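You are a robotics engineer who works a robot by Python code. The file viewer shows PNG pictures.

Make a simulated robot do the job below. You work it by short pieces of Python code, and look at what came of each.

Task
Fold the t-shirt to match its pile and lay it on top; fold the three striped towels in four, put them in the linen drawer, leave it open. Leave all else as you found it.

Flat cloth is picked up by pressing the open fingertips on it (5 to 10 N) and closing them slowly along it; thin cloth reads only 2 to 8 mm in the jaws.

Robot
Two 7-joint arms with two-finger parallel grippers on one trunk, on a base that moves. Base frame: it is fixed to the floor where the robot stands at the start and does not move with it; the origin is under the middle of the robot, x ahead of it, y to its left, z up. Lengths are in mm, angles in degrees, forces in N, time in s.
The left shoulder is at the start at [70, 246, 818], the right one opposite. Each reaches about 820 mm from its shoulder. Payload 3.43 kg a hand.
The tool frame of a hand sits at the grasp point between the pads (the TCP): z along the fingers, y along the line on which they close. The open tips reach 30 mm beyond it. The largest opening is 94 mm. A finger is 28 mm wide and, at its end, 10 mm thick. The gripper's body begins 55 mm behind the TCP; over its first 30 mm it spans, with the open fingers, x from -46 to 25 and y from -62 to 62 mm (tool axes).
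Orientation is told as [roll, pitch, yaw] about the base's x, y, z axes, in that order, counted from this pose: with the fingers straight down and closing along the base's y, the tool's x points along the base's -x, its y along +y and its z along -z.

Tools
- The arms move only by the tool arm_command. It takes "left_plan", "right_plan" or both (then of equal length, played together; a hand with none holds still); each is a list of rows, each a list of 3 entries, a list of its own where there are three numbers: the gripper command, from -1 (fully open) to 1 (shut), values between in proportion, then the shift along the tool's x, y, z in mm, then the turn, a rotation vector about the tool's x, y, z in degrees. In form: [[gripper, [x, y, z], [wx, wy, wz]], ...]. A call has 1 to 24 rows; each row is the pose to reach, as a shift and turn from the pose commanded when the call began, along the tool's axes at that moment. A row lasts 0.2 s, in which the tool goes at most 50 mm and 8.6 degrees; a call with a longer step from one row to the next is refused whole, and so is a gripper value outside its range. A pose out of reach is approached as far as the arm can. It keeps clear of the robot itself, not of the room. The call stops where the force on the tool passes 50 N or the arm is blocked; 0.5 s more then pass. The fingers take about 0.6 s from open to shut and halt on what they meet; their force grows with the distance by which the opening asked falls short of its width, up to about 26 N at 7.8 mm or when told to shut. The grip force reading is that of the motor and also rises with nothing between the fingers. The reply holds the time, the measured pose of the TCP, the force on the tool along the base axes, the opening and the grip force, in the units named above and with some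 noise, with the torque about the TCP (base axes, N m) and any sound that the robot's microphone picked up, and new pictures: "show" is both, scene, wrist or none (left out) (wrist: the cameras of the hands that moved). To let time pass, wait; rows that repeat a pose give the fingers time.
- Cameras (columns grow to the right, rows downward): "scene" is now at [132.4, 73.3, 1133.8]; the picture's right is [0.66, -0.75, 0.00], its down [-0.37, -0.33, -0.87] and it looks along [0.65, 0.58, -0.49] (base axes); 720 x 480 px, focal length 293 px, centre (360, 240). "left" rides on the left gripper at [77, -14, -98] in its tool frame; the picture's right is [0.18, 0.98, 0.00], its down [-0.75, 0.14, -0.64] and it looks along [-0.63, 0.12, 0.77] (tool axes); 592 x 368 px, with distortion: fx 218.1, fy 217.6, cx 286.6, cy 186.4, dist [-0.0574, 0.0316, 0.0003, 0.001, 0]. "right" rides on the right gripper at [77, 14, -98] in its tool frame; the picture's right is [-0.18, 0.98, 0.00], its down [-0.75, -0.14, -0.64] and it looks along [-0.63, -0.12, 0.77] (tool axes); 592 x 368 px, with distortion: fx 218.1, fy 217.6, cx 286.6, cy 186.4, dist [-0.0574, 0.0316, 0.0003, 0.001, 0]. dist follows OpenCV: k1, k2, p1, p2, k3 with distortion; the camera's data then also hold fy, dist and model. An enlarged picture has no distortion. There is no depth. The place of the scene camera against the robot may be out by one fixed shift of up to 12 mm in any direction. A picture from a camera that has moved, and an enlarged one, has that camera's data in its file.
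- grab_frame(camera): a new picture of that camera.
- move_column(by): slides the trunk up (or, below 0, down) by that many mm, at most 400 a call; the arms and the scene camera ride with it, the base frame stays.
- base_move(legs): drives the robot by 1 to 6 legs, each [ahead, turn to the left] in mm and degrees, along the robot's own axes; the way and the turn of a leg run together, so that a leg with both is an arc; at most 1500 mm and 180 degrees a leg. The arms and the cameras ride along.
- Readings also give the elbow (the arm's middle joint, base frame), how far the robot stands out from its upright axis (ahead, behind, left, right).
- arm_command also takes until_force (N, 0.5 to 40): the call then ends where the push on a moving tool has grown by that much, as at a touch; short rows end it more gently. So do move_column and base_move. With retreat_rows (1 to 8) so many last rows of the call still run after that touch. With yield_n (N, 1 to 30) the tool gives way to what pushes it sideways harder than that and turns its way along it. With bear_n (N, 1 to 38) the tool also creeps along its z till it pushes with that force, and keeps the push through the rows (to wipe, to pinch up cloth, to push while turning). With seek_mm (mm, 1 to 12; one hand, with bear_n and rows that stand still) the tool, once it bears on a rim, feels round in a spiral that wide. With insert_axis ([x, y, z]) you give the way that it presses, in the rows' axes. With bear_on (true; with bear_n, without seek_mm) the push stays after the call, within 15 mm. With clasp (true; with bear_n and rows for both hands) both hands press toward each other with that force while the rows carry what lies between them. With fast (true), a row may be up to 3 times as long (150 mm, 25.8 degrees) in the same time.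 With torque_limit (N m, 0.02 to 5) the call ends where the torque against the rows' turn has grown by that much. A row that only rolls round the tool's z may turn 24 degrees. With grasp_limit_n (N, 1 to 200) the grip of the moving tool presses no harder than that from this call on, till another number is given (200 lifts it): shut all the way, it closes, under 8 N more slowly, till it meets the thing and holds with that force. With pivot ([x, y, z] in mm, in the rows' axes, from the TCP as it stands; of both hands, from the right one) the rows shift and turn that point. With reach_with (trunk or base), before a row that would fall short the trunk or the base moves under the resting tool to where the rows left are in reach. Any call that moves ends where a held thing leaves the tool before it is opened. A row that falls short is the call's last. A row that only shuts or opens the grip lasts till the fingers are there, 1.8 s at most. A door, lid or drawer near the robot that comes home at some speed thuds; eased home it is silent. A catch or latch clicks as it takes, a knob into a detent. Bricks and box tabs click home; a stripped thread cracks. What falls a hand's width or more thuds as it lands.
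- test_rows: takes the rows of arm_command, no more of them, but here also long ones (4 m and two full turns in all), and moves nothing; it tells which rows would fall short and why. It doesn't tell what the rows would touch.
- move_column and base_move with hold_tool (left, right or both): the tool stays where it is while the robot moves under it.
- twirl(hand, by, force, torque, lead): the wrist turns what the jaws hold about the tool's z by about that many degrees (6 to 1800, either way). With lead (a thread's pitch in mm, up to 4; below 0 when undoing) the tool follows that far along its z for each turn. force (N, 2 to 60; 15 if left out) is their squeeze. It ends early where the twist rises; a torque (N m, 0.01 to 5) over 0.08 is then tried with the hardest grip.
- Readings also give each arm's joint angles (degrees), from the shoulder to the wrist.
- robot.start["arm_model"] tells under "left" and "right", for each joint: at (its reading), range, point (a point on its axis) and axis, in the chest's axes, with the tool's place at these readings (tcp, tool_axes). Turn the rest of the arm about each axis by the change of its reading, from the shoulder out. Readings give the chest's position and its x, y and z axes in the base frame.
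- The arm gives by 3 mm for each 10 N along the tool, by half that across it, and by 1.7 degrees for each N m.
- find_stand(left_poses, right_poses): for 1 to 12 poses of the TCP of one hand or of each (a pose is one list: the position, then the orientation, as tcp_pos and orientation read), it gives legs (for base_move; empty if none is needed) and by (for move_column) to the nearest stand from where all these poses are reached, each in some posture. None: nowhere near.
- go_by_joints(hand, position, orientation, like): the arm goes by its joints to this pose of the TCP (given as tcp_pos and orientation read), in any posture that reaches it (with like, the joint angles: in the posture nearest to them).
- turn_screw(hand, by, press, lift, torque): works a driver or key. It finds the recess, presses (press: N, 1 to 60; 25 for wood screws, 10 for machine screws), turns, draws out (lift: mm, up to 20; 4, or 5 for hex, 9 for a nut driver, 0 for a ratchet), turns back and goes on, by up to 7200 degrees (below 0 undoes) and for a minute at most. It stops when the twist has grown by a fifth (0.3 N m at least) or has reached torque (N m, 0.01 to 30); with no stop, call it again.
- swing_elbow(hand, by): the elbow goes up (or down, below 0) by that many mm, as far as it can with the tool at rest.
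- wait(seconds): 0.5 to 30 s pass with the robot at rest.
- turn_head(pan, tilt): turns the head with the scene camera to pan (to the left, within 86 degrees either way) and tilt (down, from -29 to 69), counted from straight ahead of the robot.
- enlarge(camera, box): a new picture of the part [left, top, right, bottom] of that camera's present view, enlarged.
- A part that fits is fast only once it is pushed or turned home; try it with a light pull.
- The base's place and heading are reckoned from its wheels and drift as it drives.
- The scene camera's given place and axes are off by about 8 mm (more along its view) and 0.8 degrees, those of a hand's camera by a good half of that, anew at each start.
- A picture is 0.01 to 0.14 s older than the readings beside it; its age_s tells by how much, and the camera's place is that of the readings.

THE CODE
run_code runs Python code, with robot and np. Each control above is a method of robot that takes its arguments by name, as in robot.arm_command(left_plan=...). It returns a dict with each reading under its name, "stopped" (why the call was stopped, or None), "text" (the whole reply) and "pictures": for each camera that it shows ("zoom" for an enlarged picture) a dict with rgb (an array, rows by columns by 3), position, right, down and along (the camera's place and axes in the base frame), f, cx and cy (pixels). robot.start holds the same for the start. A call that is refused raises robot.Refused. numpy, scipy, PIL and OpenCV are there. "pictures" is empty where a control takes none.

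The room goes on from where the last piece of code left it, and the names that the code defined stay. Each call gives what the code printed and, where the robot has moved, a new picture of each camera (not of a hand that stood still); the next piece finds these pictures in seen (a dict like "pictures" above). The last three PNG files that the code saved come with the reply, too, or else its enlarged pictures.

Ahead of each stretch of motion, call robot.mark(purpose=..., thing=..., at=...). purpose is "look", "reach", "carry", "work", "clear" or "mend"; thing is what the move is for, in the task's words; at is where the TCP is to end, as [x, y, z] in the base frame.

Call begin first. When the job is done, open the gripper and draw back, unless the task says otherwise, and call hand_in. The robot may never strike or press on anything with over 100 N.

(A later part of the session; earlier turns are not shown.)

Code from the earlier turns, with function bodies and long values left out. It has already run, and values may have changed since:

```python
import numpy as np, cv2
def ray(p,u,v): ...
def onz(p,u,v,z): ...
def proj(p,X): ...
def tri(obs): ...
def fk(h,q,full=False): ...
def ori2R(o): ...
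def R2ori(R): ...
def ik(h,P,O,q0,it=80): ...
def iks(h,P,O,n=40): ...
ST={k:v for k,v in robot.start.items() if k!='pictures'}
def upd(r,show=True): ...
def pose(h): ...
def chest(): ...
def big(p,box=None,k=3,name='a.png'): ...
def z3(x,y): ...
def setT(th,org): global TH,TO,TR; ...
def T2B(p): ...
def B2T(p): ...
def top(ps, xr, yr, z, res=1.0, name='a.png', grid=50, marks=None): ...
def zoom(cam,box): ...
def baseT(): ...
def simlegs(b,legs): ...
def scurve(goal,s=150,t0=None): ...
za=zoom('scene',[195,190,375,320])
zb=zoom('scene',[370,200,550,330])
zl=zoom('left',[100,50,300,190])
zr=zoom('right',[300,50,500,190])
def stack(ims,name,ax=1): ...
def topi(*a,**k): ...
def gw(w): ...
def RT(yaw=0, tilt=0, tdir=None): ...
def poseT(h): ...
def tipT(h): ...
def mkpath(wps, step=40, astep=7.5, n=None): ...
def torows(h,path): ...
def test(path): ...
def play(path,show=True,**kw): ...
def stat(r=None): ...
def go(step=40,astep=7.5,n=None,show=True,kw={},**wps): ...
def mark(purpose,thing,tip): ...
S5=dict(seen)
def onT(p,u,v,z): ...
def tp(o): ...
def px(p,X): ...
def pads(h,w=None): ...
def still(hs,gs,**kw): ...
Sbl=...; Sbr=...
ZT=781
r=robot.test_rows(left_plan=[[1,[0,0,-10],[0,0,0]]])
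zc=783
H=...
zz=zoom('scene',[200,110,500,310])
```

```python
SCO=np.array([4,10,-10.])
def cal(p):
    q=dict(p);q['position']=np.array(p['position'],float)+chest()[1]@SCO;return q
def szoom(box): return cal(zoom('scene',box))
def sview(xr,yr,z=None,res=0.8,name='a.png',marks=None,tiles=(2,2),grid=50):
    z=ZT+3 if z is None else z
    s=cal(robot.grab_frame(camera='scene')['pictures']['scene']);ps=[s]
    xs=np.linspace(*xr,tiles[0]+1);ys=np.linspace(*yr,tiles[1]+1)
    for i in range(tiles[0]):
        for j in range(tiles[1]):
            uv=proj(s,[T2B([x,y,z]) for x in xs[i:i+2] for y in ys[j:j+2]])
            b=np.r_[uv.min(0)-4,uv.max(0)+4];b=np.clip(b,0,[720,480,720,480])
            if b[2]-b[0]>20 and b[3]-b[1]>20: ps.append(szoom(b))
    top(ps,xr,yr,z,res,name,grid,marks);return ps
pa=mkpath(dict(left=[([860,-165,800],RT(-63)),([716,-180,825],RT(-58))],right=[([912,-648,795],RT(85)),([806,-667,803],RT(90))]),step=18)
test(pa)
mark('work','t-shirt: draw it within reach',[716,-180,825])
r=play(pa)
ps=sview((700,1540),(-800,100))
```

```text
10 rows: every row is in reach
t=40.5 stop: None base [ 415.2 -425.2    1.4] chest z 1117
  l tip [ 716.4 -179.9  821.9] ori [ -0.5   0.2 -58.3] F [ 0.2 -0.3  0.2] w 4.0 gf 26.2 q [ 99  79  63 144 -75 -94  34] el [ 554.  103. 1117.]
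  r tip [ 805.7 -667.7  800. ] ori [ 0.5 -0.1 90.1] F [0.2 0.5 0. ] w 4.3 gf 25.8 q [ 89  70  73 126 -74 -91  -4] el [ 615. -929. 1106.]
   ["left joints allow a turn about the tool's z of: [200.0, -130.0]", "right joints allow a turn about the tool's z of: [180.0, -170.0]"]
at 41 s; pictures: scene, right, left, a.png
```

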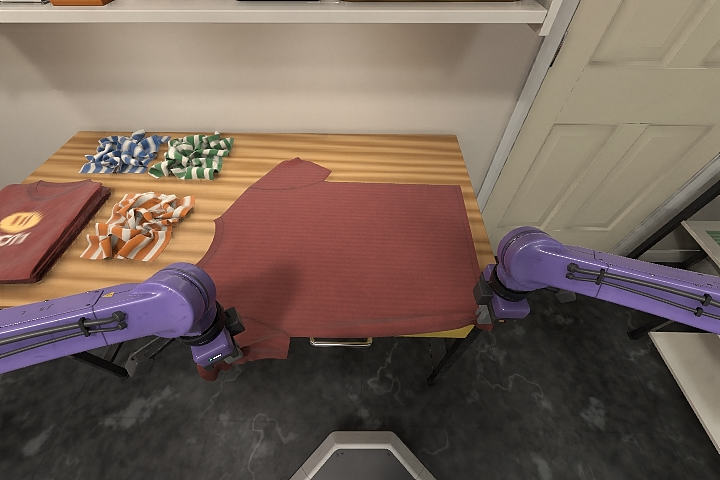

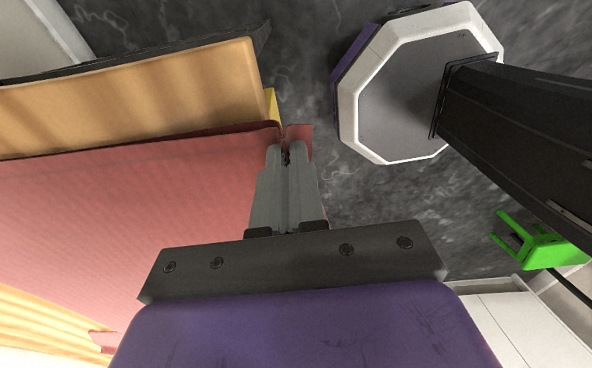

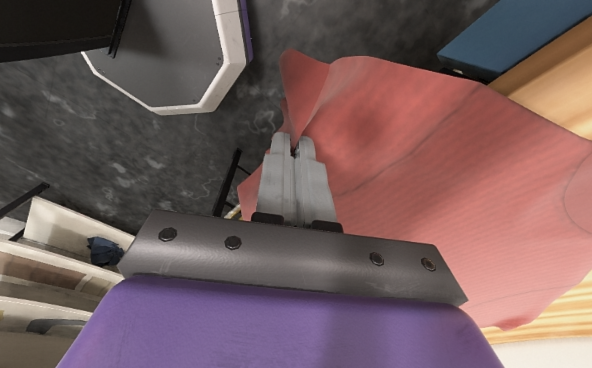

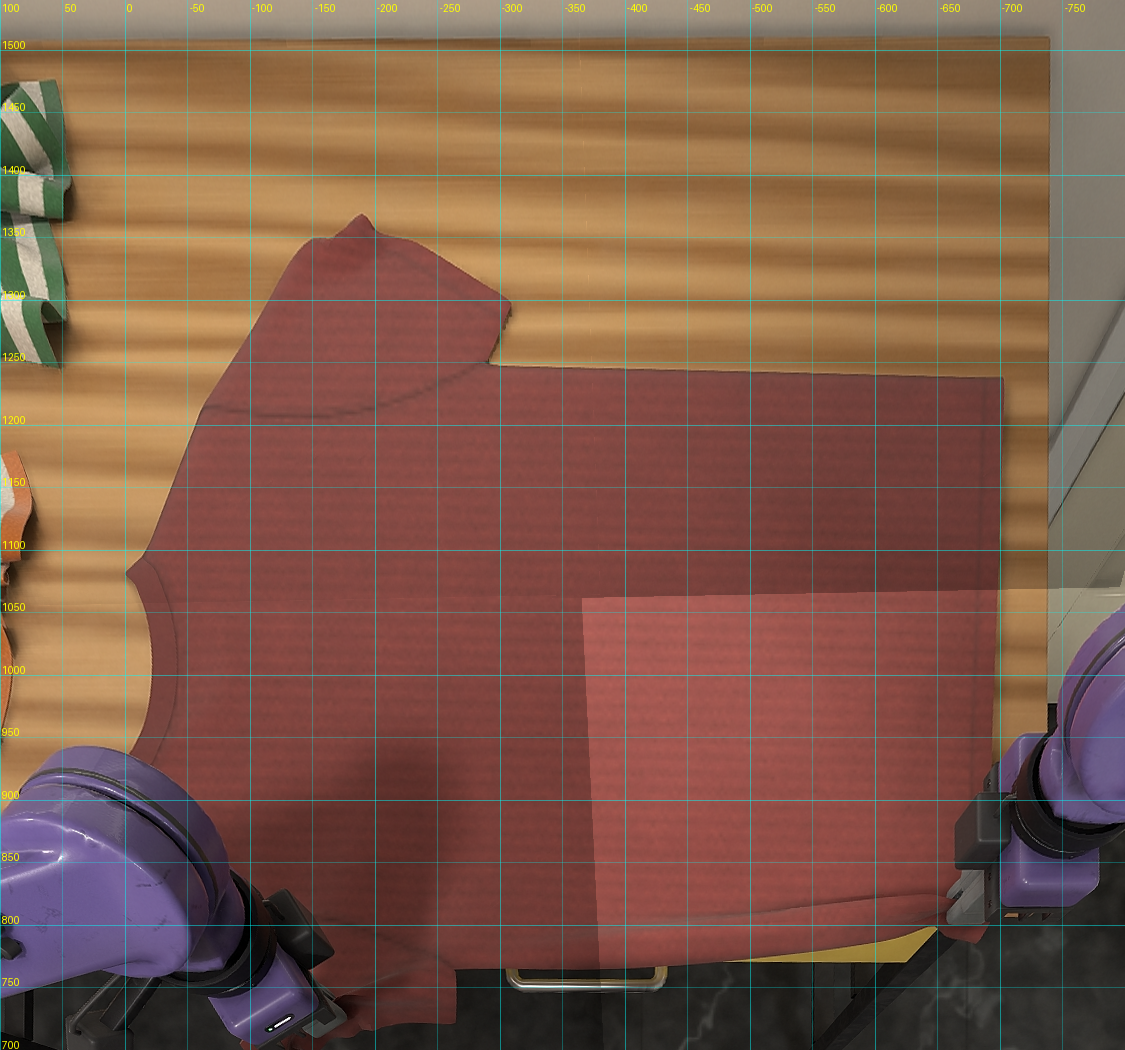

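```python
Z=ZT
pa=mkpath(dict(left=[([783,-182,Z+117],RT(-70)),([866,-184,Z+142],RT(-88)),([941,-186,Z+108],RT(-106)),([985,-187,Z+70],RT(-118))],
               right=[([823,-668,Z+45],),([854,-669,Z+54],),([883,-670,Z+43],),([895,-670,Z+33],)]),step=22)
test(pa)
mark('work','t-shirt: fold the near side in',[985,-187,Z+70])
r=play(pa)
zz=szoom([170,150,510,370])
```

```text
15 rows: every row is in reach
t=44.2 stop: None base [ 415.1 -425.2    1.4] chest z 1118
  l tip [ 984.9 -185.4  852.4] ori [   0.3    0.4 -117.6] F [-0.5 -0.7  0.4] w 3.7 gf 26.3 q [ 90  42  82  82 -59 -99 -48] el [ 706.   -1. 1115.]
  r tip [ 895.4 -669.6  814.1] ori [ 0.2 -0.2 90.1] F [-0.5  0.6  0.1] w 4.3 gf 25.6 q [ 89  59  78 107 -67 -92 -13] el [ 663. -900. 1109.]
   ["left joints allow a turn about the tool's z of: [130.0, -290.0]", "right joints allow a turn about the tool's z of: [190.0, -160.0]"]
at 44 s; pictures: scene, right, left, 055_zoom.png
```

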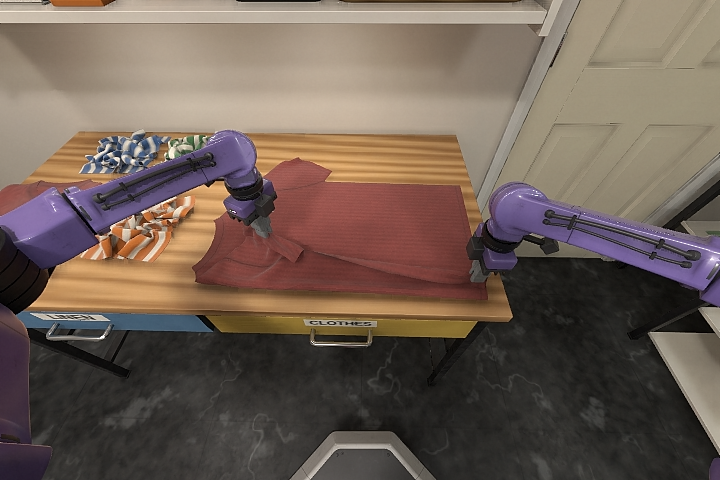

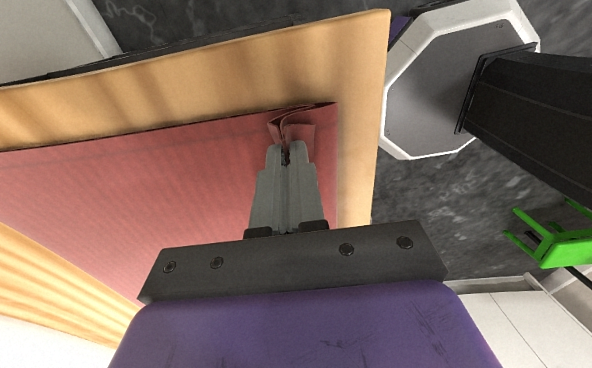

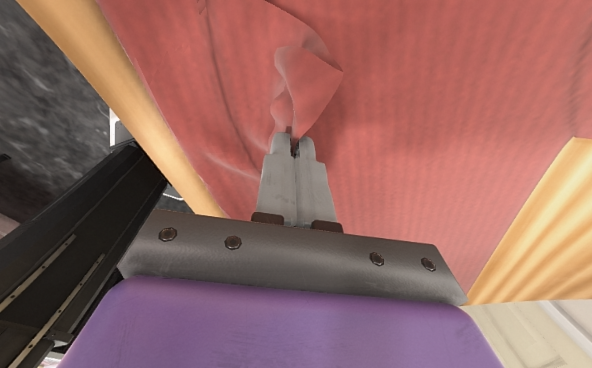

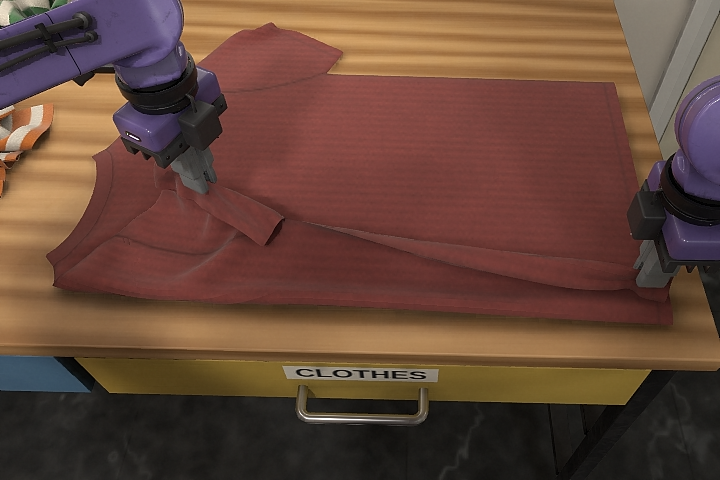

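```python
ps=sview((780,1400),(-760,60),res=0.65)
R6=seen['right'];L6=seen['left']
# column foot on the base deck
for z in(250,300,350):print(onT(R6,477,58,z),onT(R6,458,132,z),onT(R6,445,5,z),onT(R6,384,145,z))
print(baseT())
```

```text
[ 373.9 -541.4  250. ] [ 352.4 -309.1  250. ] [ 495.9 -679.1  250. ] [ 605.2 -301.9  250. ]
[ 410.6 -556.3  300. ] [ 390.7 -340.7  300. ] [ 523.8 -684.   300. ] [ 625.2 -334.1  300. ]
[ 447.3 -571.1  350. ] [ 428.9 -372.4  350. ] [ 551.7 -688.9  350. ] [ 645.2 -366.2  350. ]
[ 415.1 -425.2    1.4]
at 44 s; pictures: a.png
```

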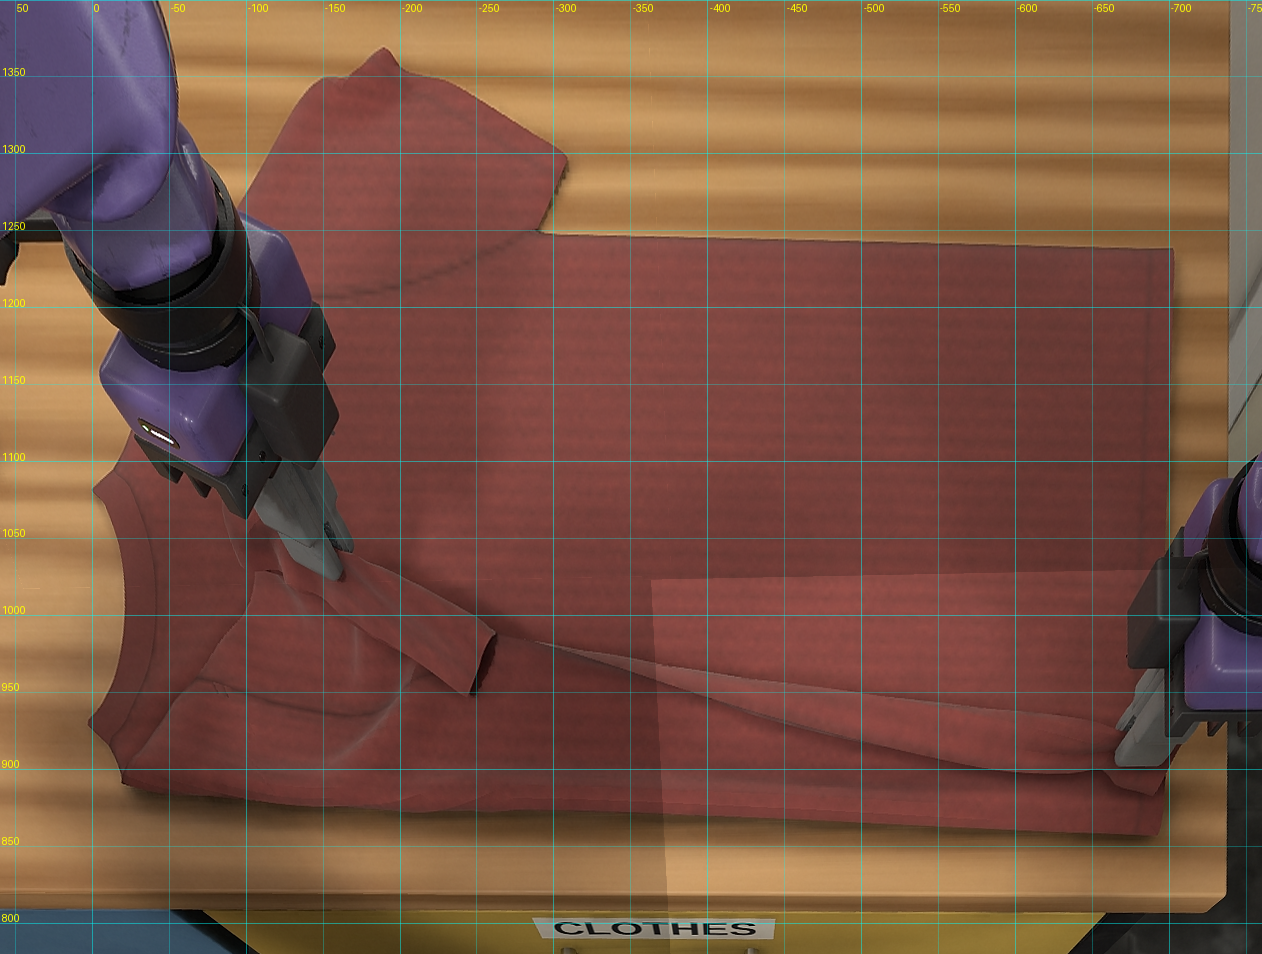

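```python
mark('work','t-shirt: fold the near side in',[1008,-187,Z+28])
pa=mkpath(dict(left=[([993,-187,Z+60],RT(-118,12,152))],right=[([898,-670,Z+30],RT(90,35,180))]),step=22);test(pa)
r=play(pa,show=False)
r=upd(robot.base_move(legs=[[240,-1.4]],hold_tool='both'),False);stat(r)
pa=mkpath(dict(left=[([1009,-187,Z+28],RT(-118,55,152))],right=[([904,-670,Z+25],RT(90,60,180))]),step=22);test(pa)
```

```text
5 rows: every row is in reach
t=51.6 stop: None base [ 650.7 -426.9   -0.3] chest z 1119
  l tip [ 993.6 -188.4  841.4] ori [ -12.2   -0.1 -118. ] F [-0.3 -0.7  0.1] w 3.7 gf 26.4 q [  96   66   72  130  -55 -108  -20] el [ 867.   73. 1124.]
  r tip [ 899.8 -671.3  811.2] ori [35.1  0.3 90. ] F [ 1.2  0.4 -1.4] w 4.0 gf 25.7 q [  92   69   64  128  -40 -109    1] el [ 850. -931. 1110.]
6 rows: every row is in reach
at 52 s; pictures: scene, right, left
```

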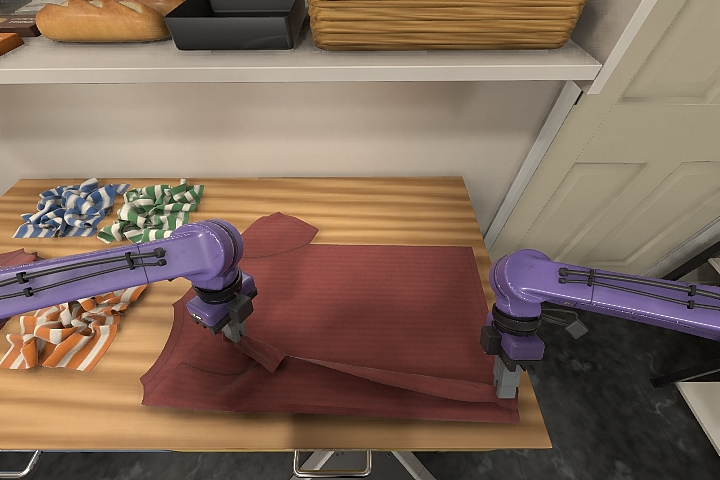

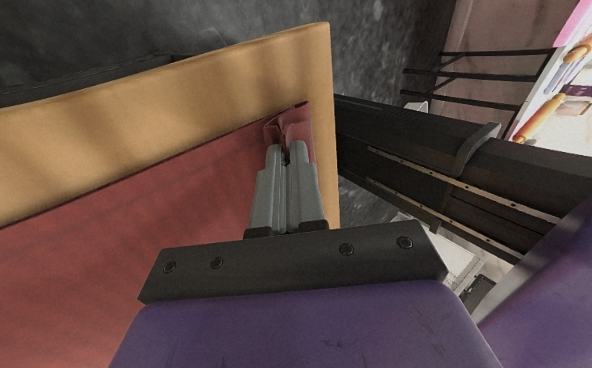

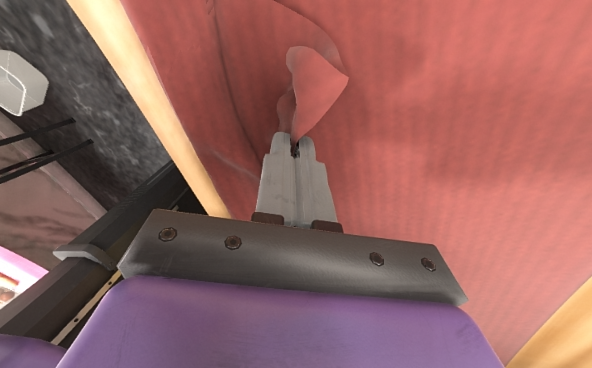

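```python
r=play(pa)
ps=sview((800,1400),(-760,60),res=0.65)
zz=zoom('right',[200,80,380,200])
```

```text
t=53.4 stop: None base [ 650.5 -426.9   -0.3] chest z 1119
  l tip [1008.9 -187.   809.8] ori [ -54.9    0.3 -117.9] F [-2.9 -1.8  1.3] w 3.7 gf 26.0 q [  94   30   54   88  -10 -136  -15] el [ 985.  -57. 1119.]
  r tip [ 903.9 -669.6  806.2] ori [60.   0.1 90.1] F [ 2.7 -0.2 -2.3] w 4.0 gf 25.9 q [  89   53   57  106  -12 -122   -3] el [ 915. -887. 1098.]
   ["left joints allow a turn about the tool's z of: [180.0, -230.0]", "right joints allow a turn about the tool's z of: [250.0, -210.0]"]
at 54 s; pictures: scene, right, left, a.png
```

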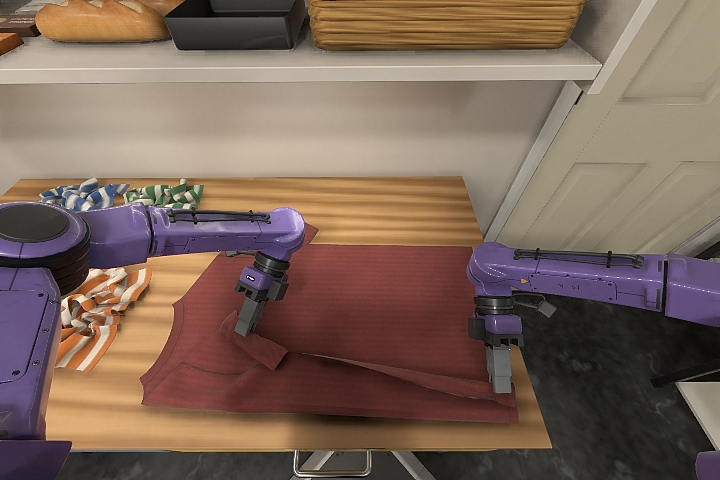

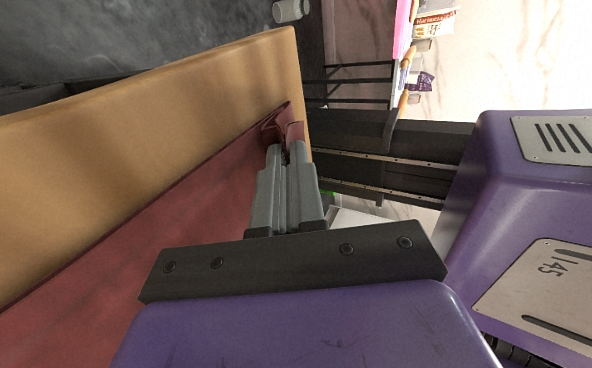

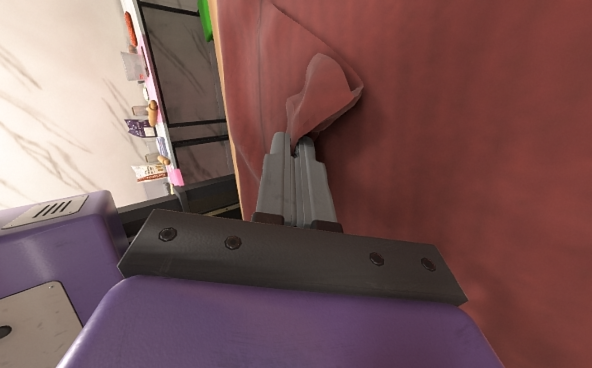

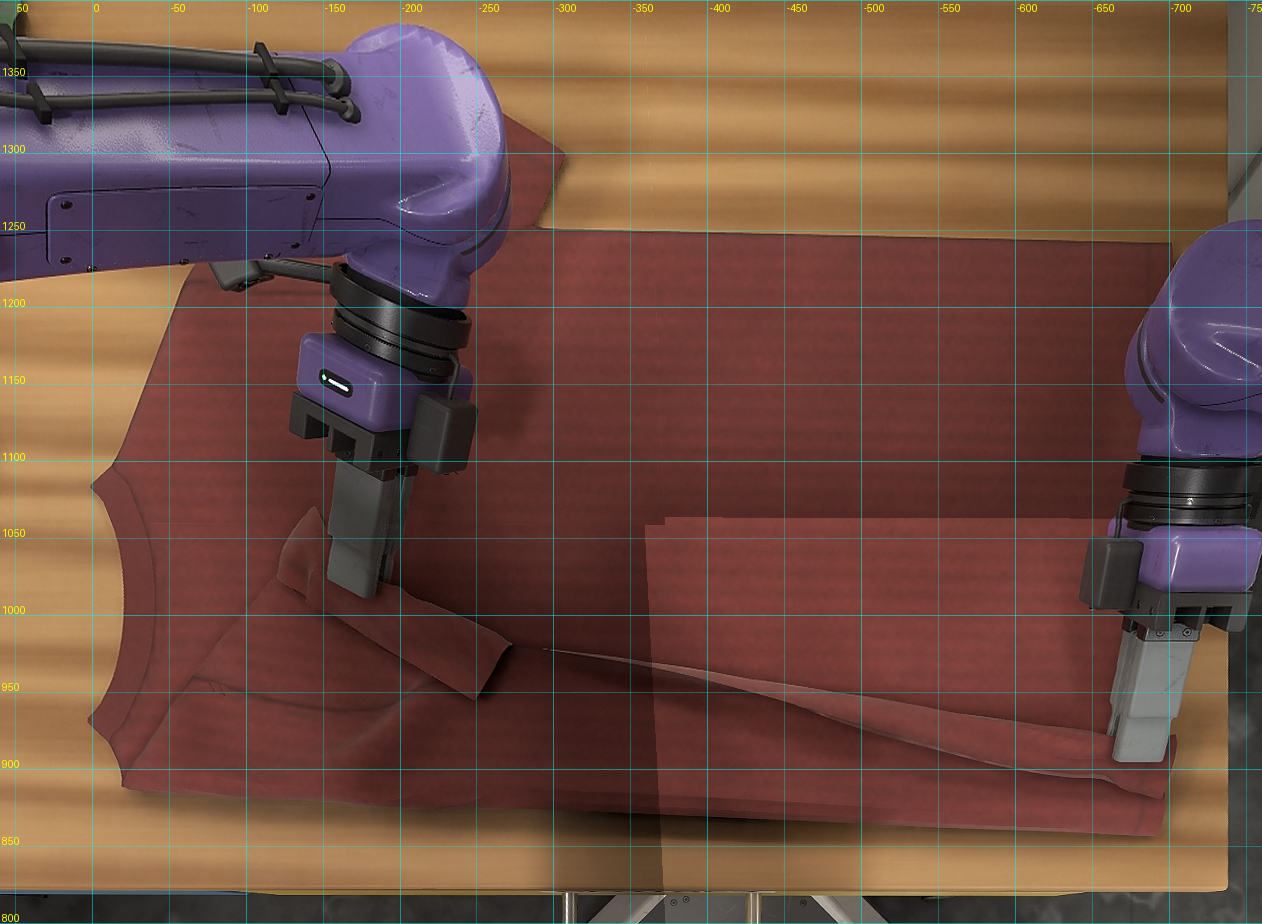

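```python
mark('clear','t-shirt',[1075,-215,Z+70])
r=still(['left','right'],[gw(22)])
r=go(left=[([1050,-208,Z+32],),([1085,-222,Z+70],RT(-110,35,152))],right=[([950,-670,Z+28],),([990,-670,Z+70],RT(90,35,180))],step=18)
ps=sview((800,1400),(-760,60),res=0.65)
```

```text
t=56.2 stop: None base [ 650.5 -426.9   -0.3] chest z 1118
  l tip [1084.8 -222.2  850.1] ori [ -34.7    4.5 -111.6] F [-1.3 -1.7  0.5] w 21.7 gf 0.1 q [  99   32   64   87  -22 -126  -14] el [ 981.  -51. 1146.]
  r tip [ 989.8 -670.6  851.4] ori [34.9 -0.1 90.1] F [ 1.2  0.4 -1.2] w 22.0 gf 0.1 q [  99   58   66  111  -26 -117   -2] el [ 896. -904. 1133.]
   ["left joints allow a turn about the tool's z of: [190.0, -240.0]", "right joints allow a turn about the tool's z of: [250.0, -210.0]"]
at 56 s; pictures: scene, right, left, a.png
```

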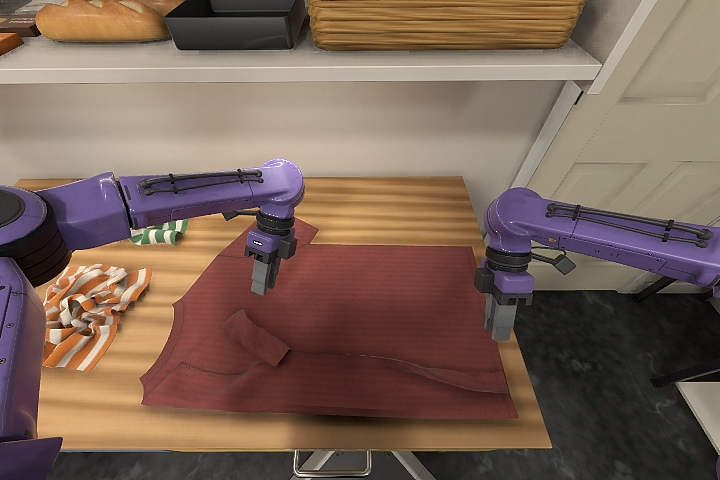

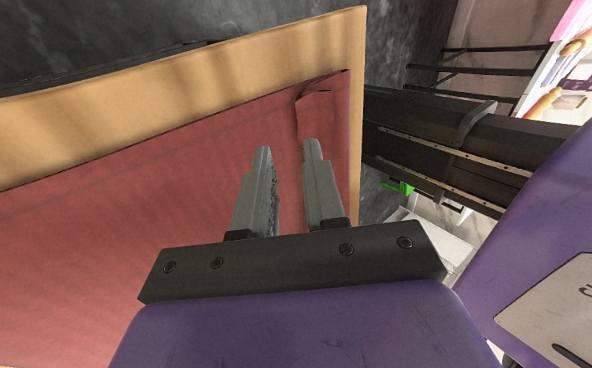

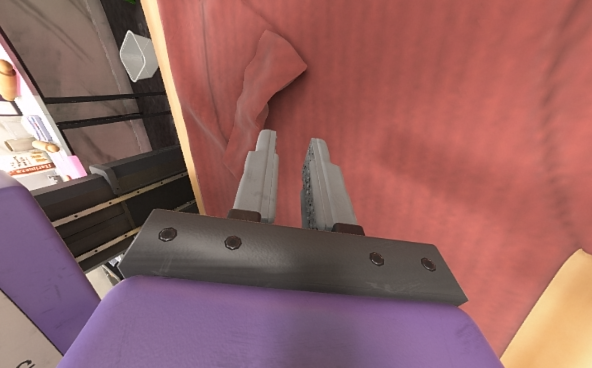

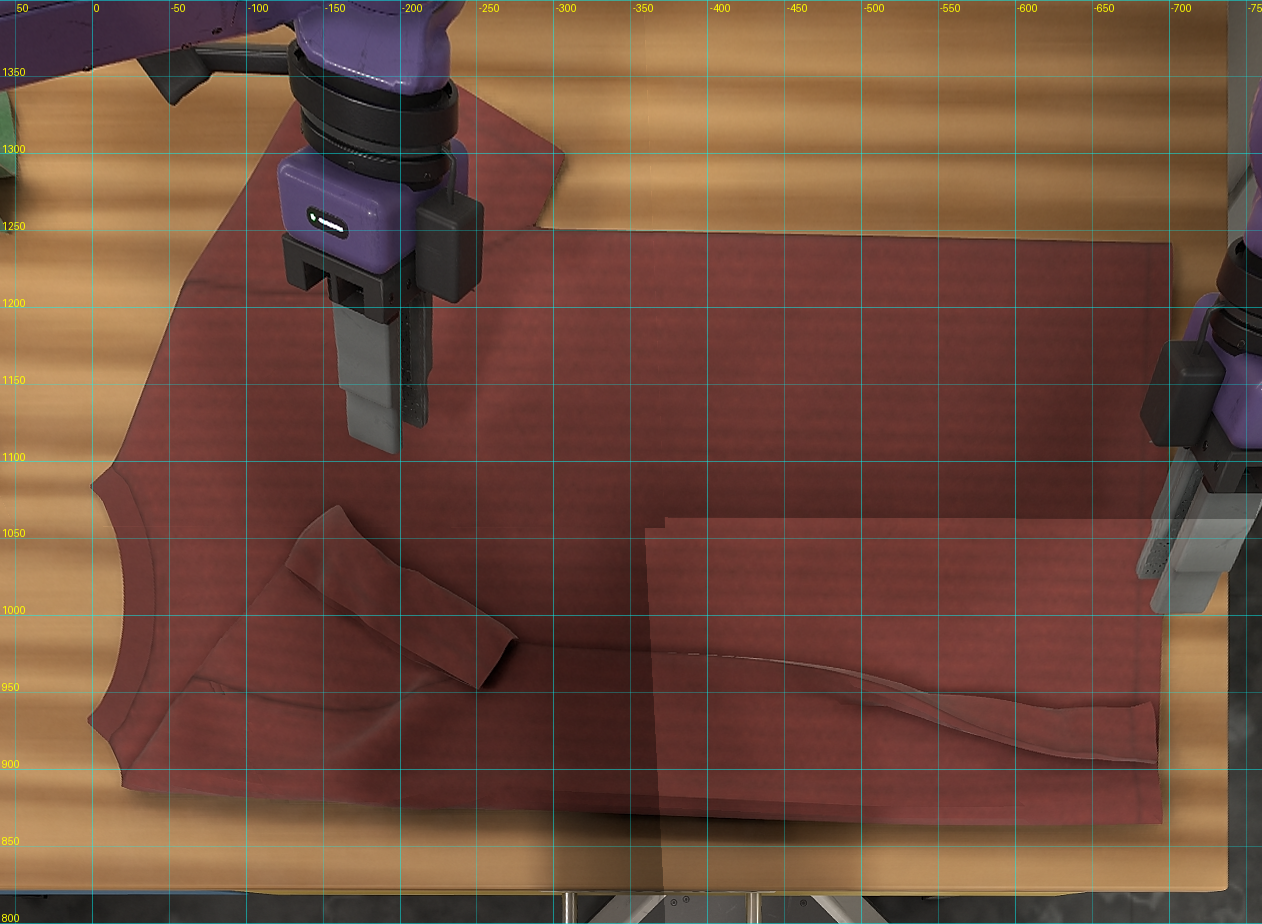

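```python
za=zoom('right',[270,55,380,145]);zb=zoom('left',[200,10,340,170]);zc_=szoom([200,290,320,380])
```

```text
at 56 s; pictures: 083_zoom.png, 084_zoom.png, 085_zoom.png
```

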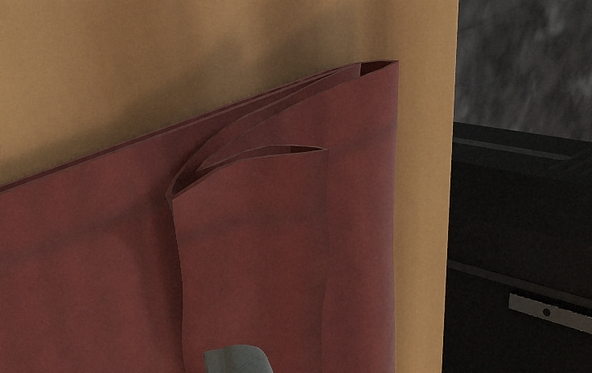

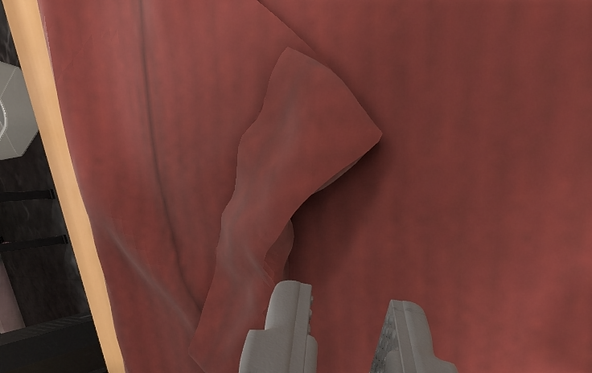

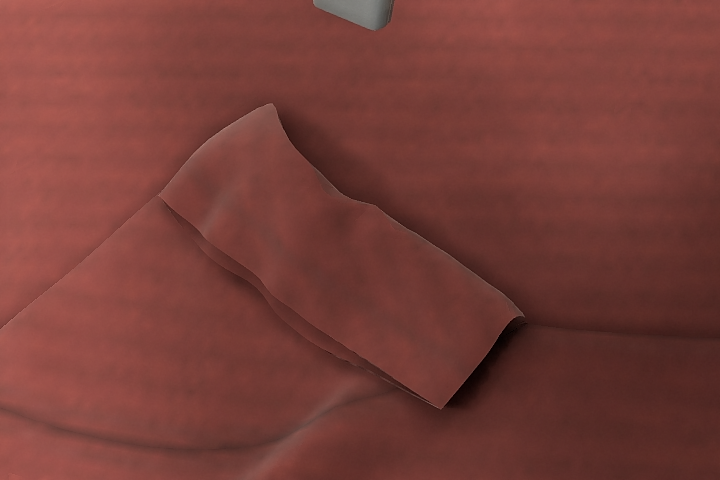

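```python
mark('work','t-shirt: smooth the turned-back cuff and hem corner',[1075,-241,Z+8])
pa=mkpath(dict(left=[([1000,-192,Z+50],RT(-45),gw(56)),([970,-174,Z+22],RT(-33),gw(60)),([970,-174,Z+7],)],right=[([915,-670,Z+48],RT(90,8,180),gw(8)),([887,-670,Z+22],RT(90),0.96),([887,-670,Z+7],)]),step=25);test(pa)
r=play(pa,show=False)
r=go(left=[([1075,-241,Z+7],),([1090,-245,Z+25],)],right=[([992,-670,Z+7],),([1010,-670,Z+25],)],step=14)
ps=sview((800,1400),(-760,60),res=0.65)
```

```text
13 rows: right hand would fall short: row 10, 11, 12, 13 (row 10: joint 4 at its end (1 is at the shoulder); short by 7.0 mm and 1.0 degrees; the last pose is in reach with the trunk moved by 100.0 mm; with reach_with the robot looks for a place from which the rows are in reach)
t=61.2 stop: None base [ 650.5 -426.9   -0.3] chest z 1119
  l tip [1090.1 -243.7  805.5] ori [ -1.4   0.9 -47.7] F [-0.6 -0.9 -0.3] w 59.5 gf 0.0 q [102  49  61 114 -66 -82  38] el [ 930.   22. 1148.]
  r tip [1009.9 -669.6  805.9] ori [10.5  0.1 90. ] F [-0.1  0.2 -0.7] w 1.9 gf 0.2 q [ 94  67  69 125 -61 -96  -4] el [ 857. -928. 1116.]
   ["left joints allow a turn about the tool's z of: [220.0, -220.0]", "right joints allow a turn about the tool's z of: [180.0, -170.0]"]
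at 61 s; pictures: scene, right, left, a.png
```

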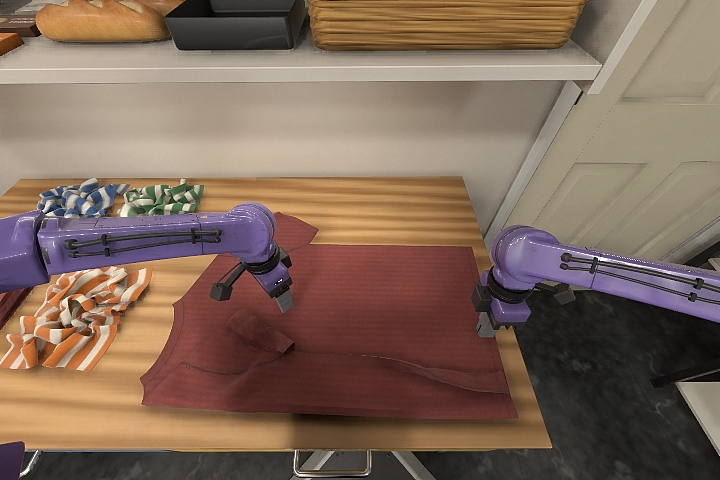

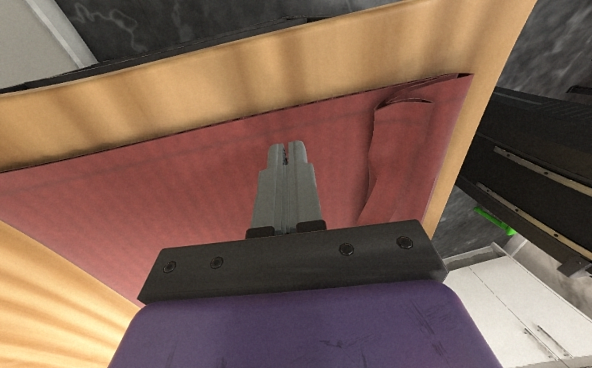

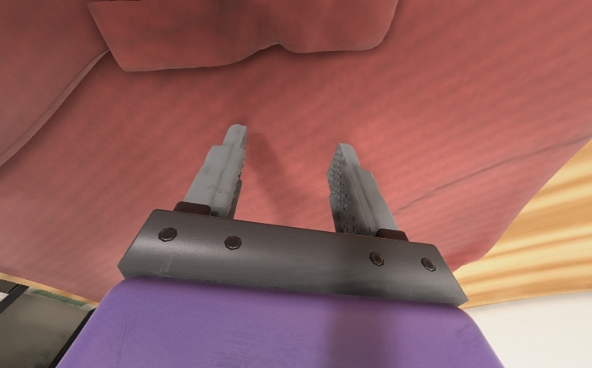

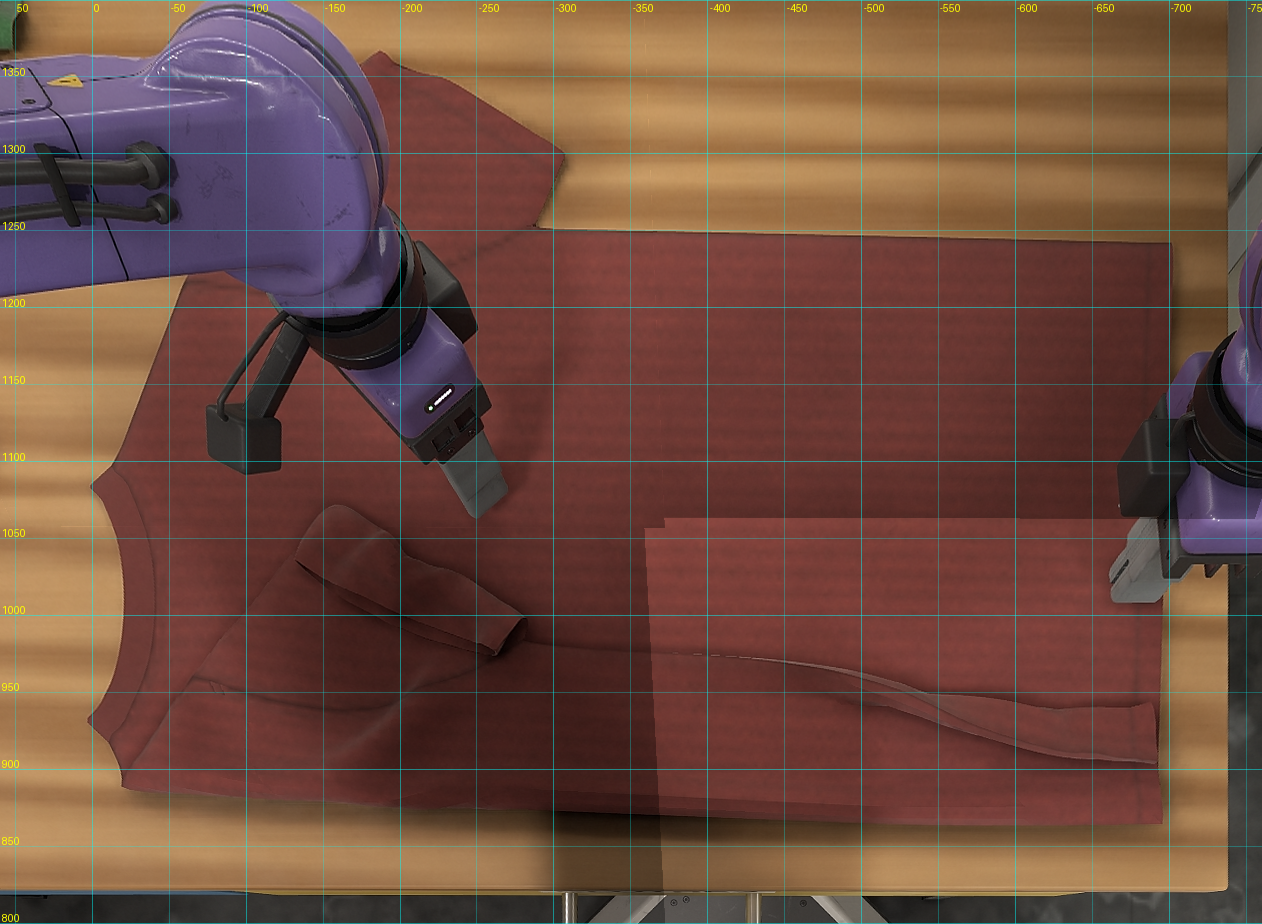

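```python
def test(path):
    N=len(next(iter(path.values())));idx=np.unique(np.round(np.linspace(0,N-1,min(N,24))).astype(int))
    r=robot.test_rows(**{h+'_plan':torows(h,[path[h][i] for i in idx]) for h in path});ok='every row is in reach' in r['text']
    if not ok: print(N,'rows:',r['text'][:900])
    return ok
def go(step=40,astep=7.5,n=None,show=True,kw={},**wps):
    pa=mkpath(wps,step,astep,n)
    assert test(pa),'not in reach'
    r=play(pa,show,**kw)
    if 'short' in r['text']: print([l for l in r['text'].split('\n') if 'short' in l])
    return r
mark('mend','t-shirt: smooth the turned-back cuff and hem corner',[1075,-241,Z+8])
r=go(left=[([1020,-205,Z+42],RT(-30)),([980,-182,Z+25],RT(-27)),([979,-182,Z+6],)],right=[([925,-670,Z+42],RT(90,22,180)),([887,-670,Z+25],),([886,-670,Z+9],)],step=25)
za=zoom('right',[220,70,380,190]);zb=zoom('left',[160,60,420,230])
```

```text
t=63.3 stop: None base [ 650.5 -426.9   -0.3] chest z 1118
  l tip [ 978.6 -182.2  787.2] ori [  0.1   0.  -26.9] F [-0.2 -0.6  0.9] w 59.5 gf 0.0 q [107  73  48 138 -82 -83  64] el [ 830.   92. 1131.]
  r tip [ 885.7 -669.6  790.7] ori [22.  -0.1 89.9] F [0.6 0.1 2.1] w 1.9 gf 0.0 q [ 93  76  59 139 -61 -98   1] el [ 815. -946. 1109.]
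   ["left joints allow a turn about the tool's z of: [230.0, -110.0]", "right joints allow a turn about the tool's z of: [170.0, -170.0]"]
at 63 s; pictures: scene, right, left, 097_zoom.png, 098_zoom.png
```

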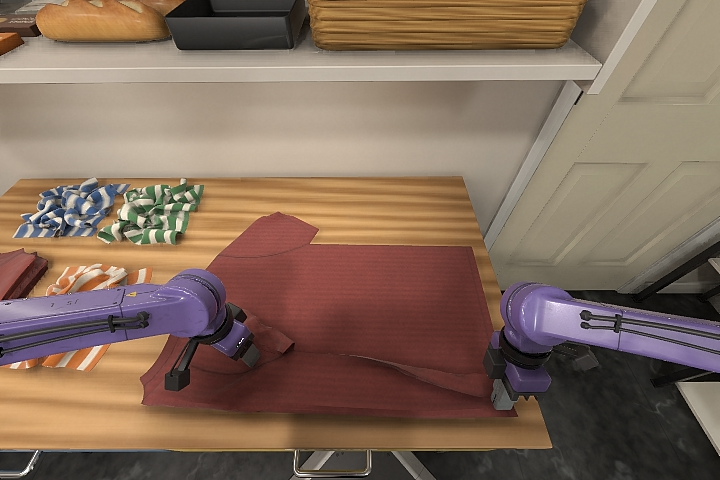

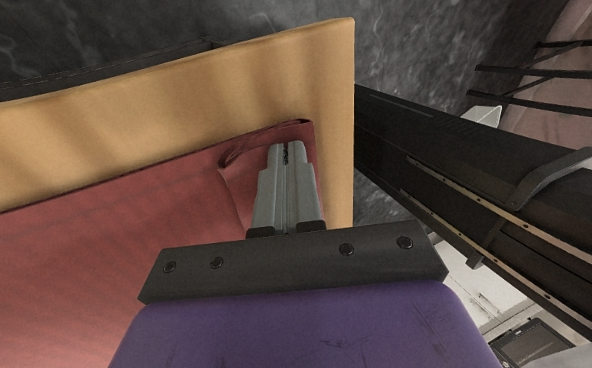

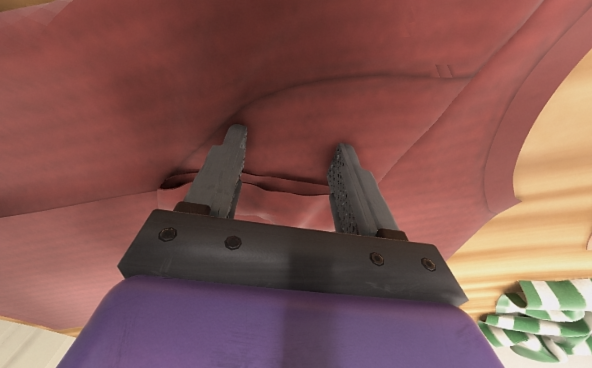

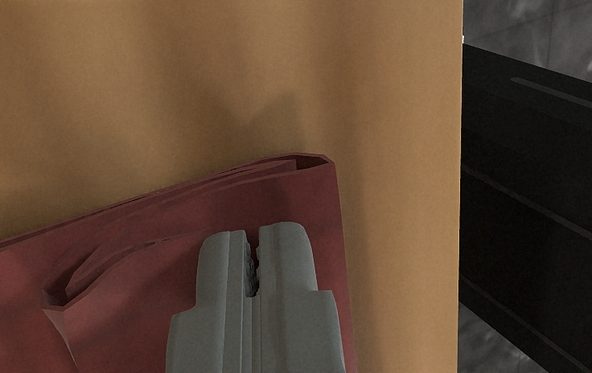

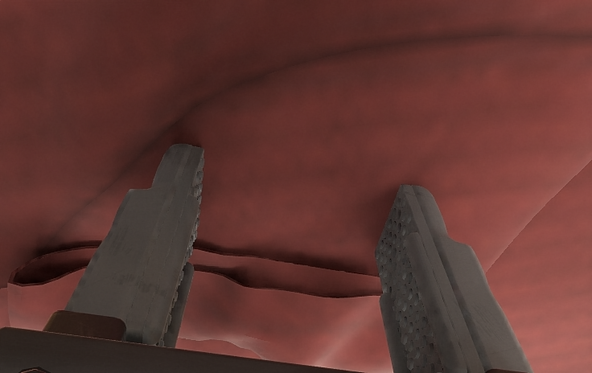

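```python
r=go(left=[([984,-184,Z+8],),([1085,-235,Z+8],),([1100,-238,Z+28],)],right=[([890,-670,Z+12],),([995,-670,Z+11],),([1015,-670,Z+30],)],step=14)
ps=sview((800,1400),(-760,60),res=0.65)
```

```text
t=66.1 stop: None base [ 650.5 -426.9   -0.3] chest z 1119
  l tip [1100.3 -238.1  809.1] ori [  0.1   0.1 -26.8] F [ 0.2 -0.8  0.2] w 59.5 gf 0.0 q [104  49  59 114 -66 -80  58] el [ 929.   22. 1156.]
  r tip [1015.2 -670.4  810.4] ori [22.  -0.1 89.9] F [-0.   0.2 -0.7] w 1.9 gf 0.1 q [  95   60   67  114  -46 -103   -7] el [ 887. -910. 1121.]
   ["left joints allow a turn about the tool's z of: [240.0, -200.0]", "right joints allow a turn about the tool's z of: [260.0, -200.0]"]
at 66 s; pictures: scene, right, left, a.png
```

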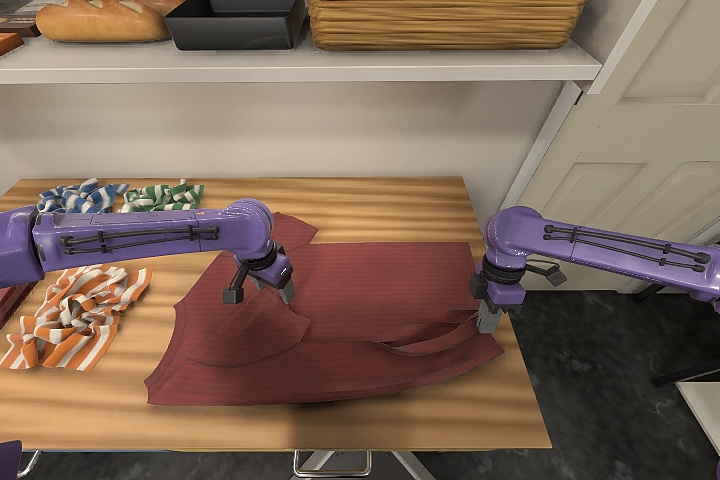

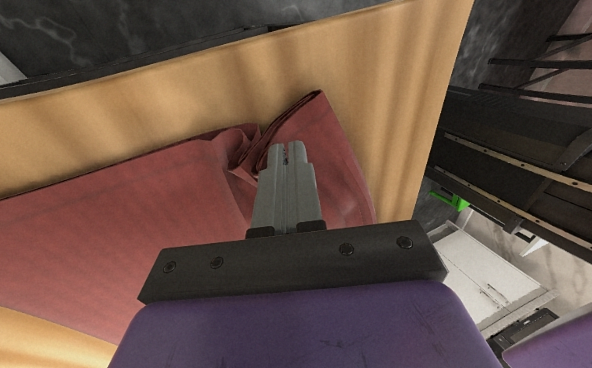

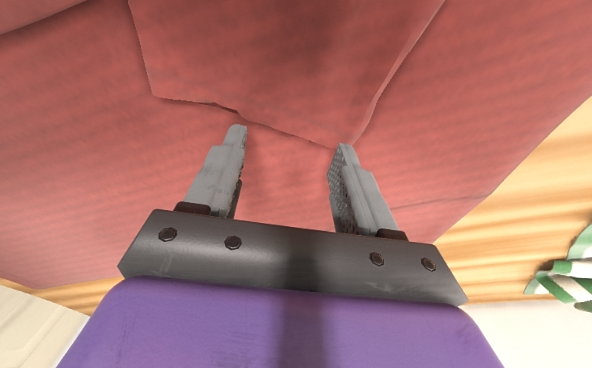

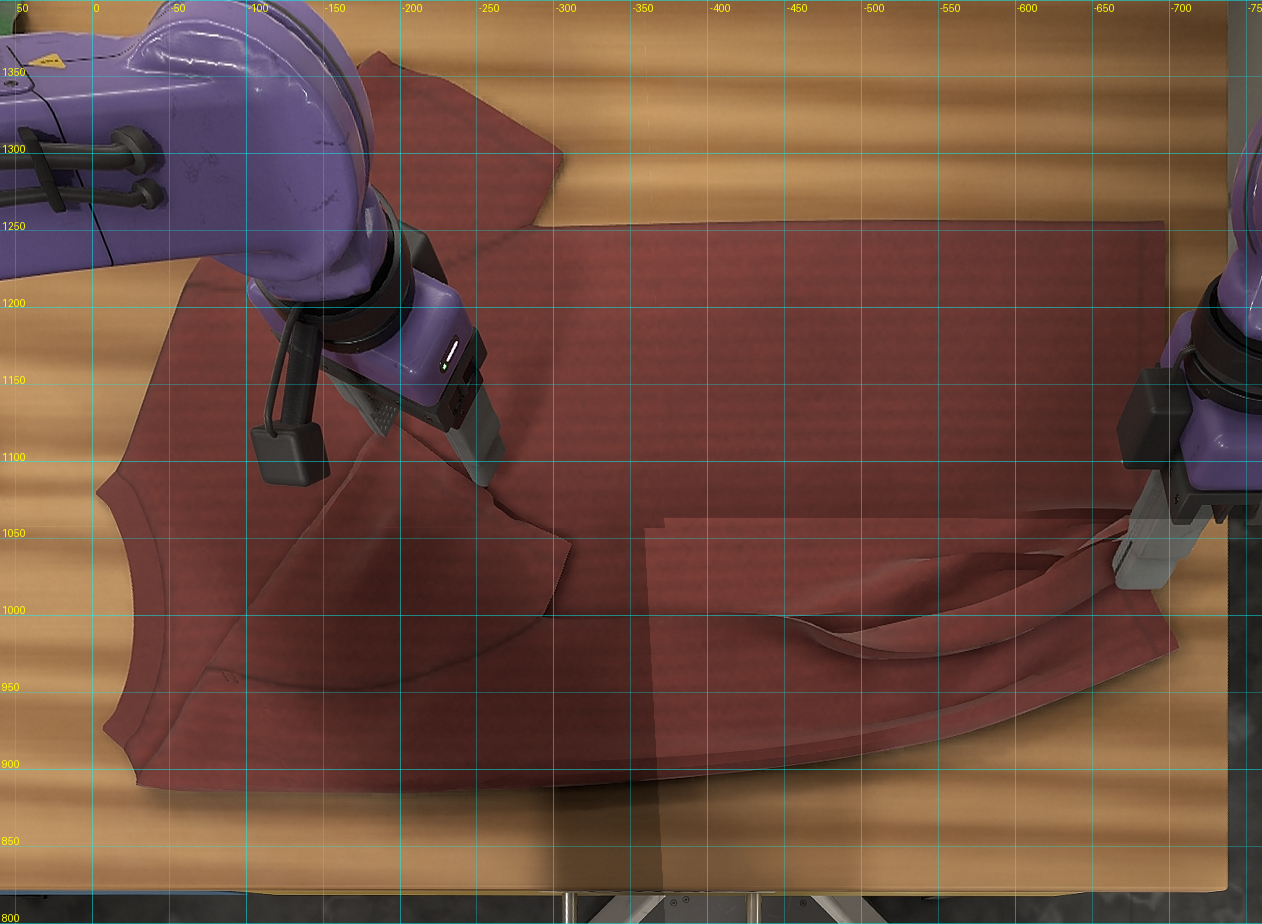

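```python
za=zoom('right',[190,70,400,230]);zb=szoom([360,280,530,400])
```

```text
at 66 s; pictures: 108_zoom.png, 109_zoom.png
```

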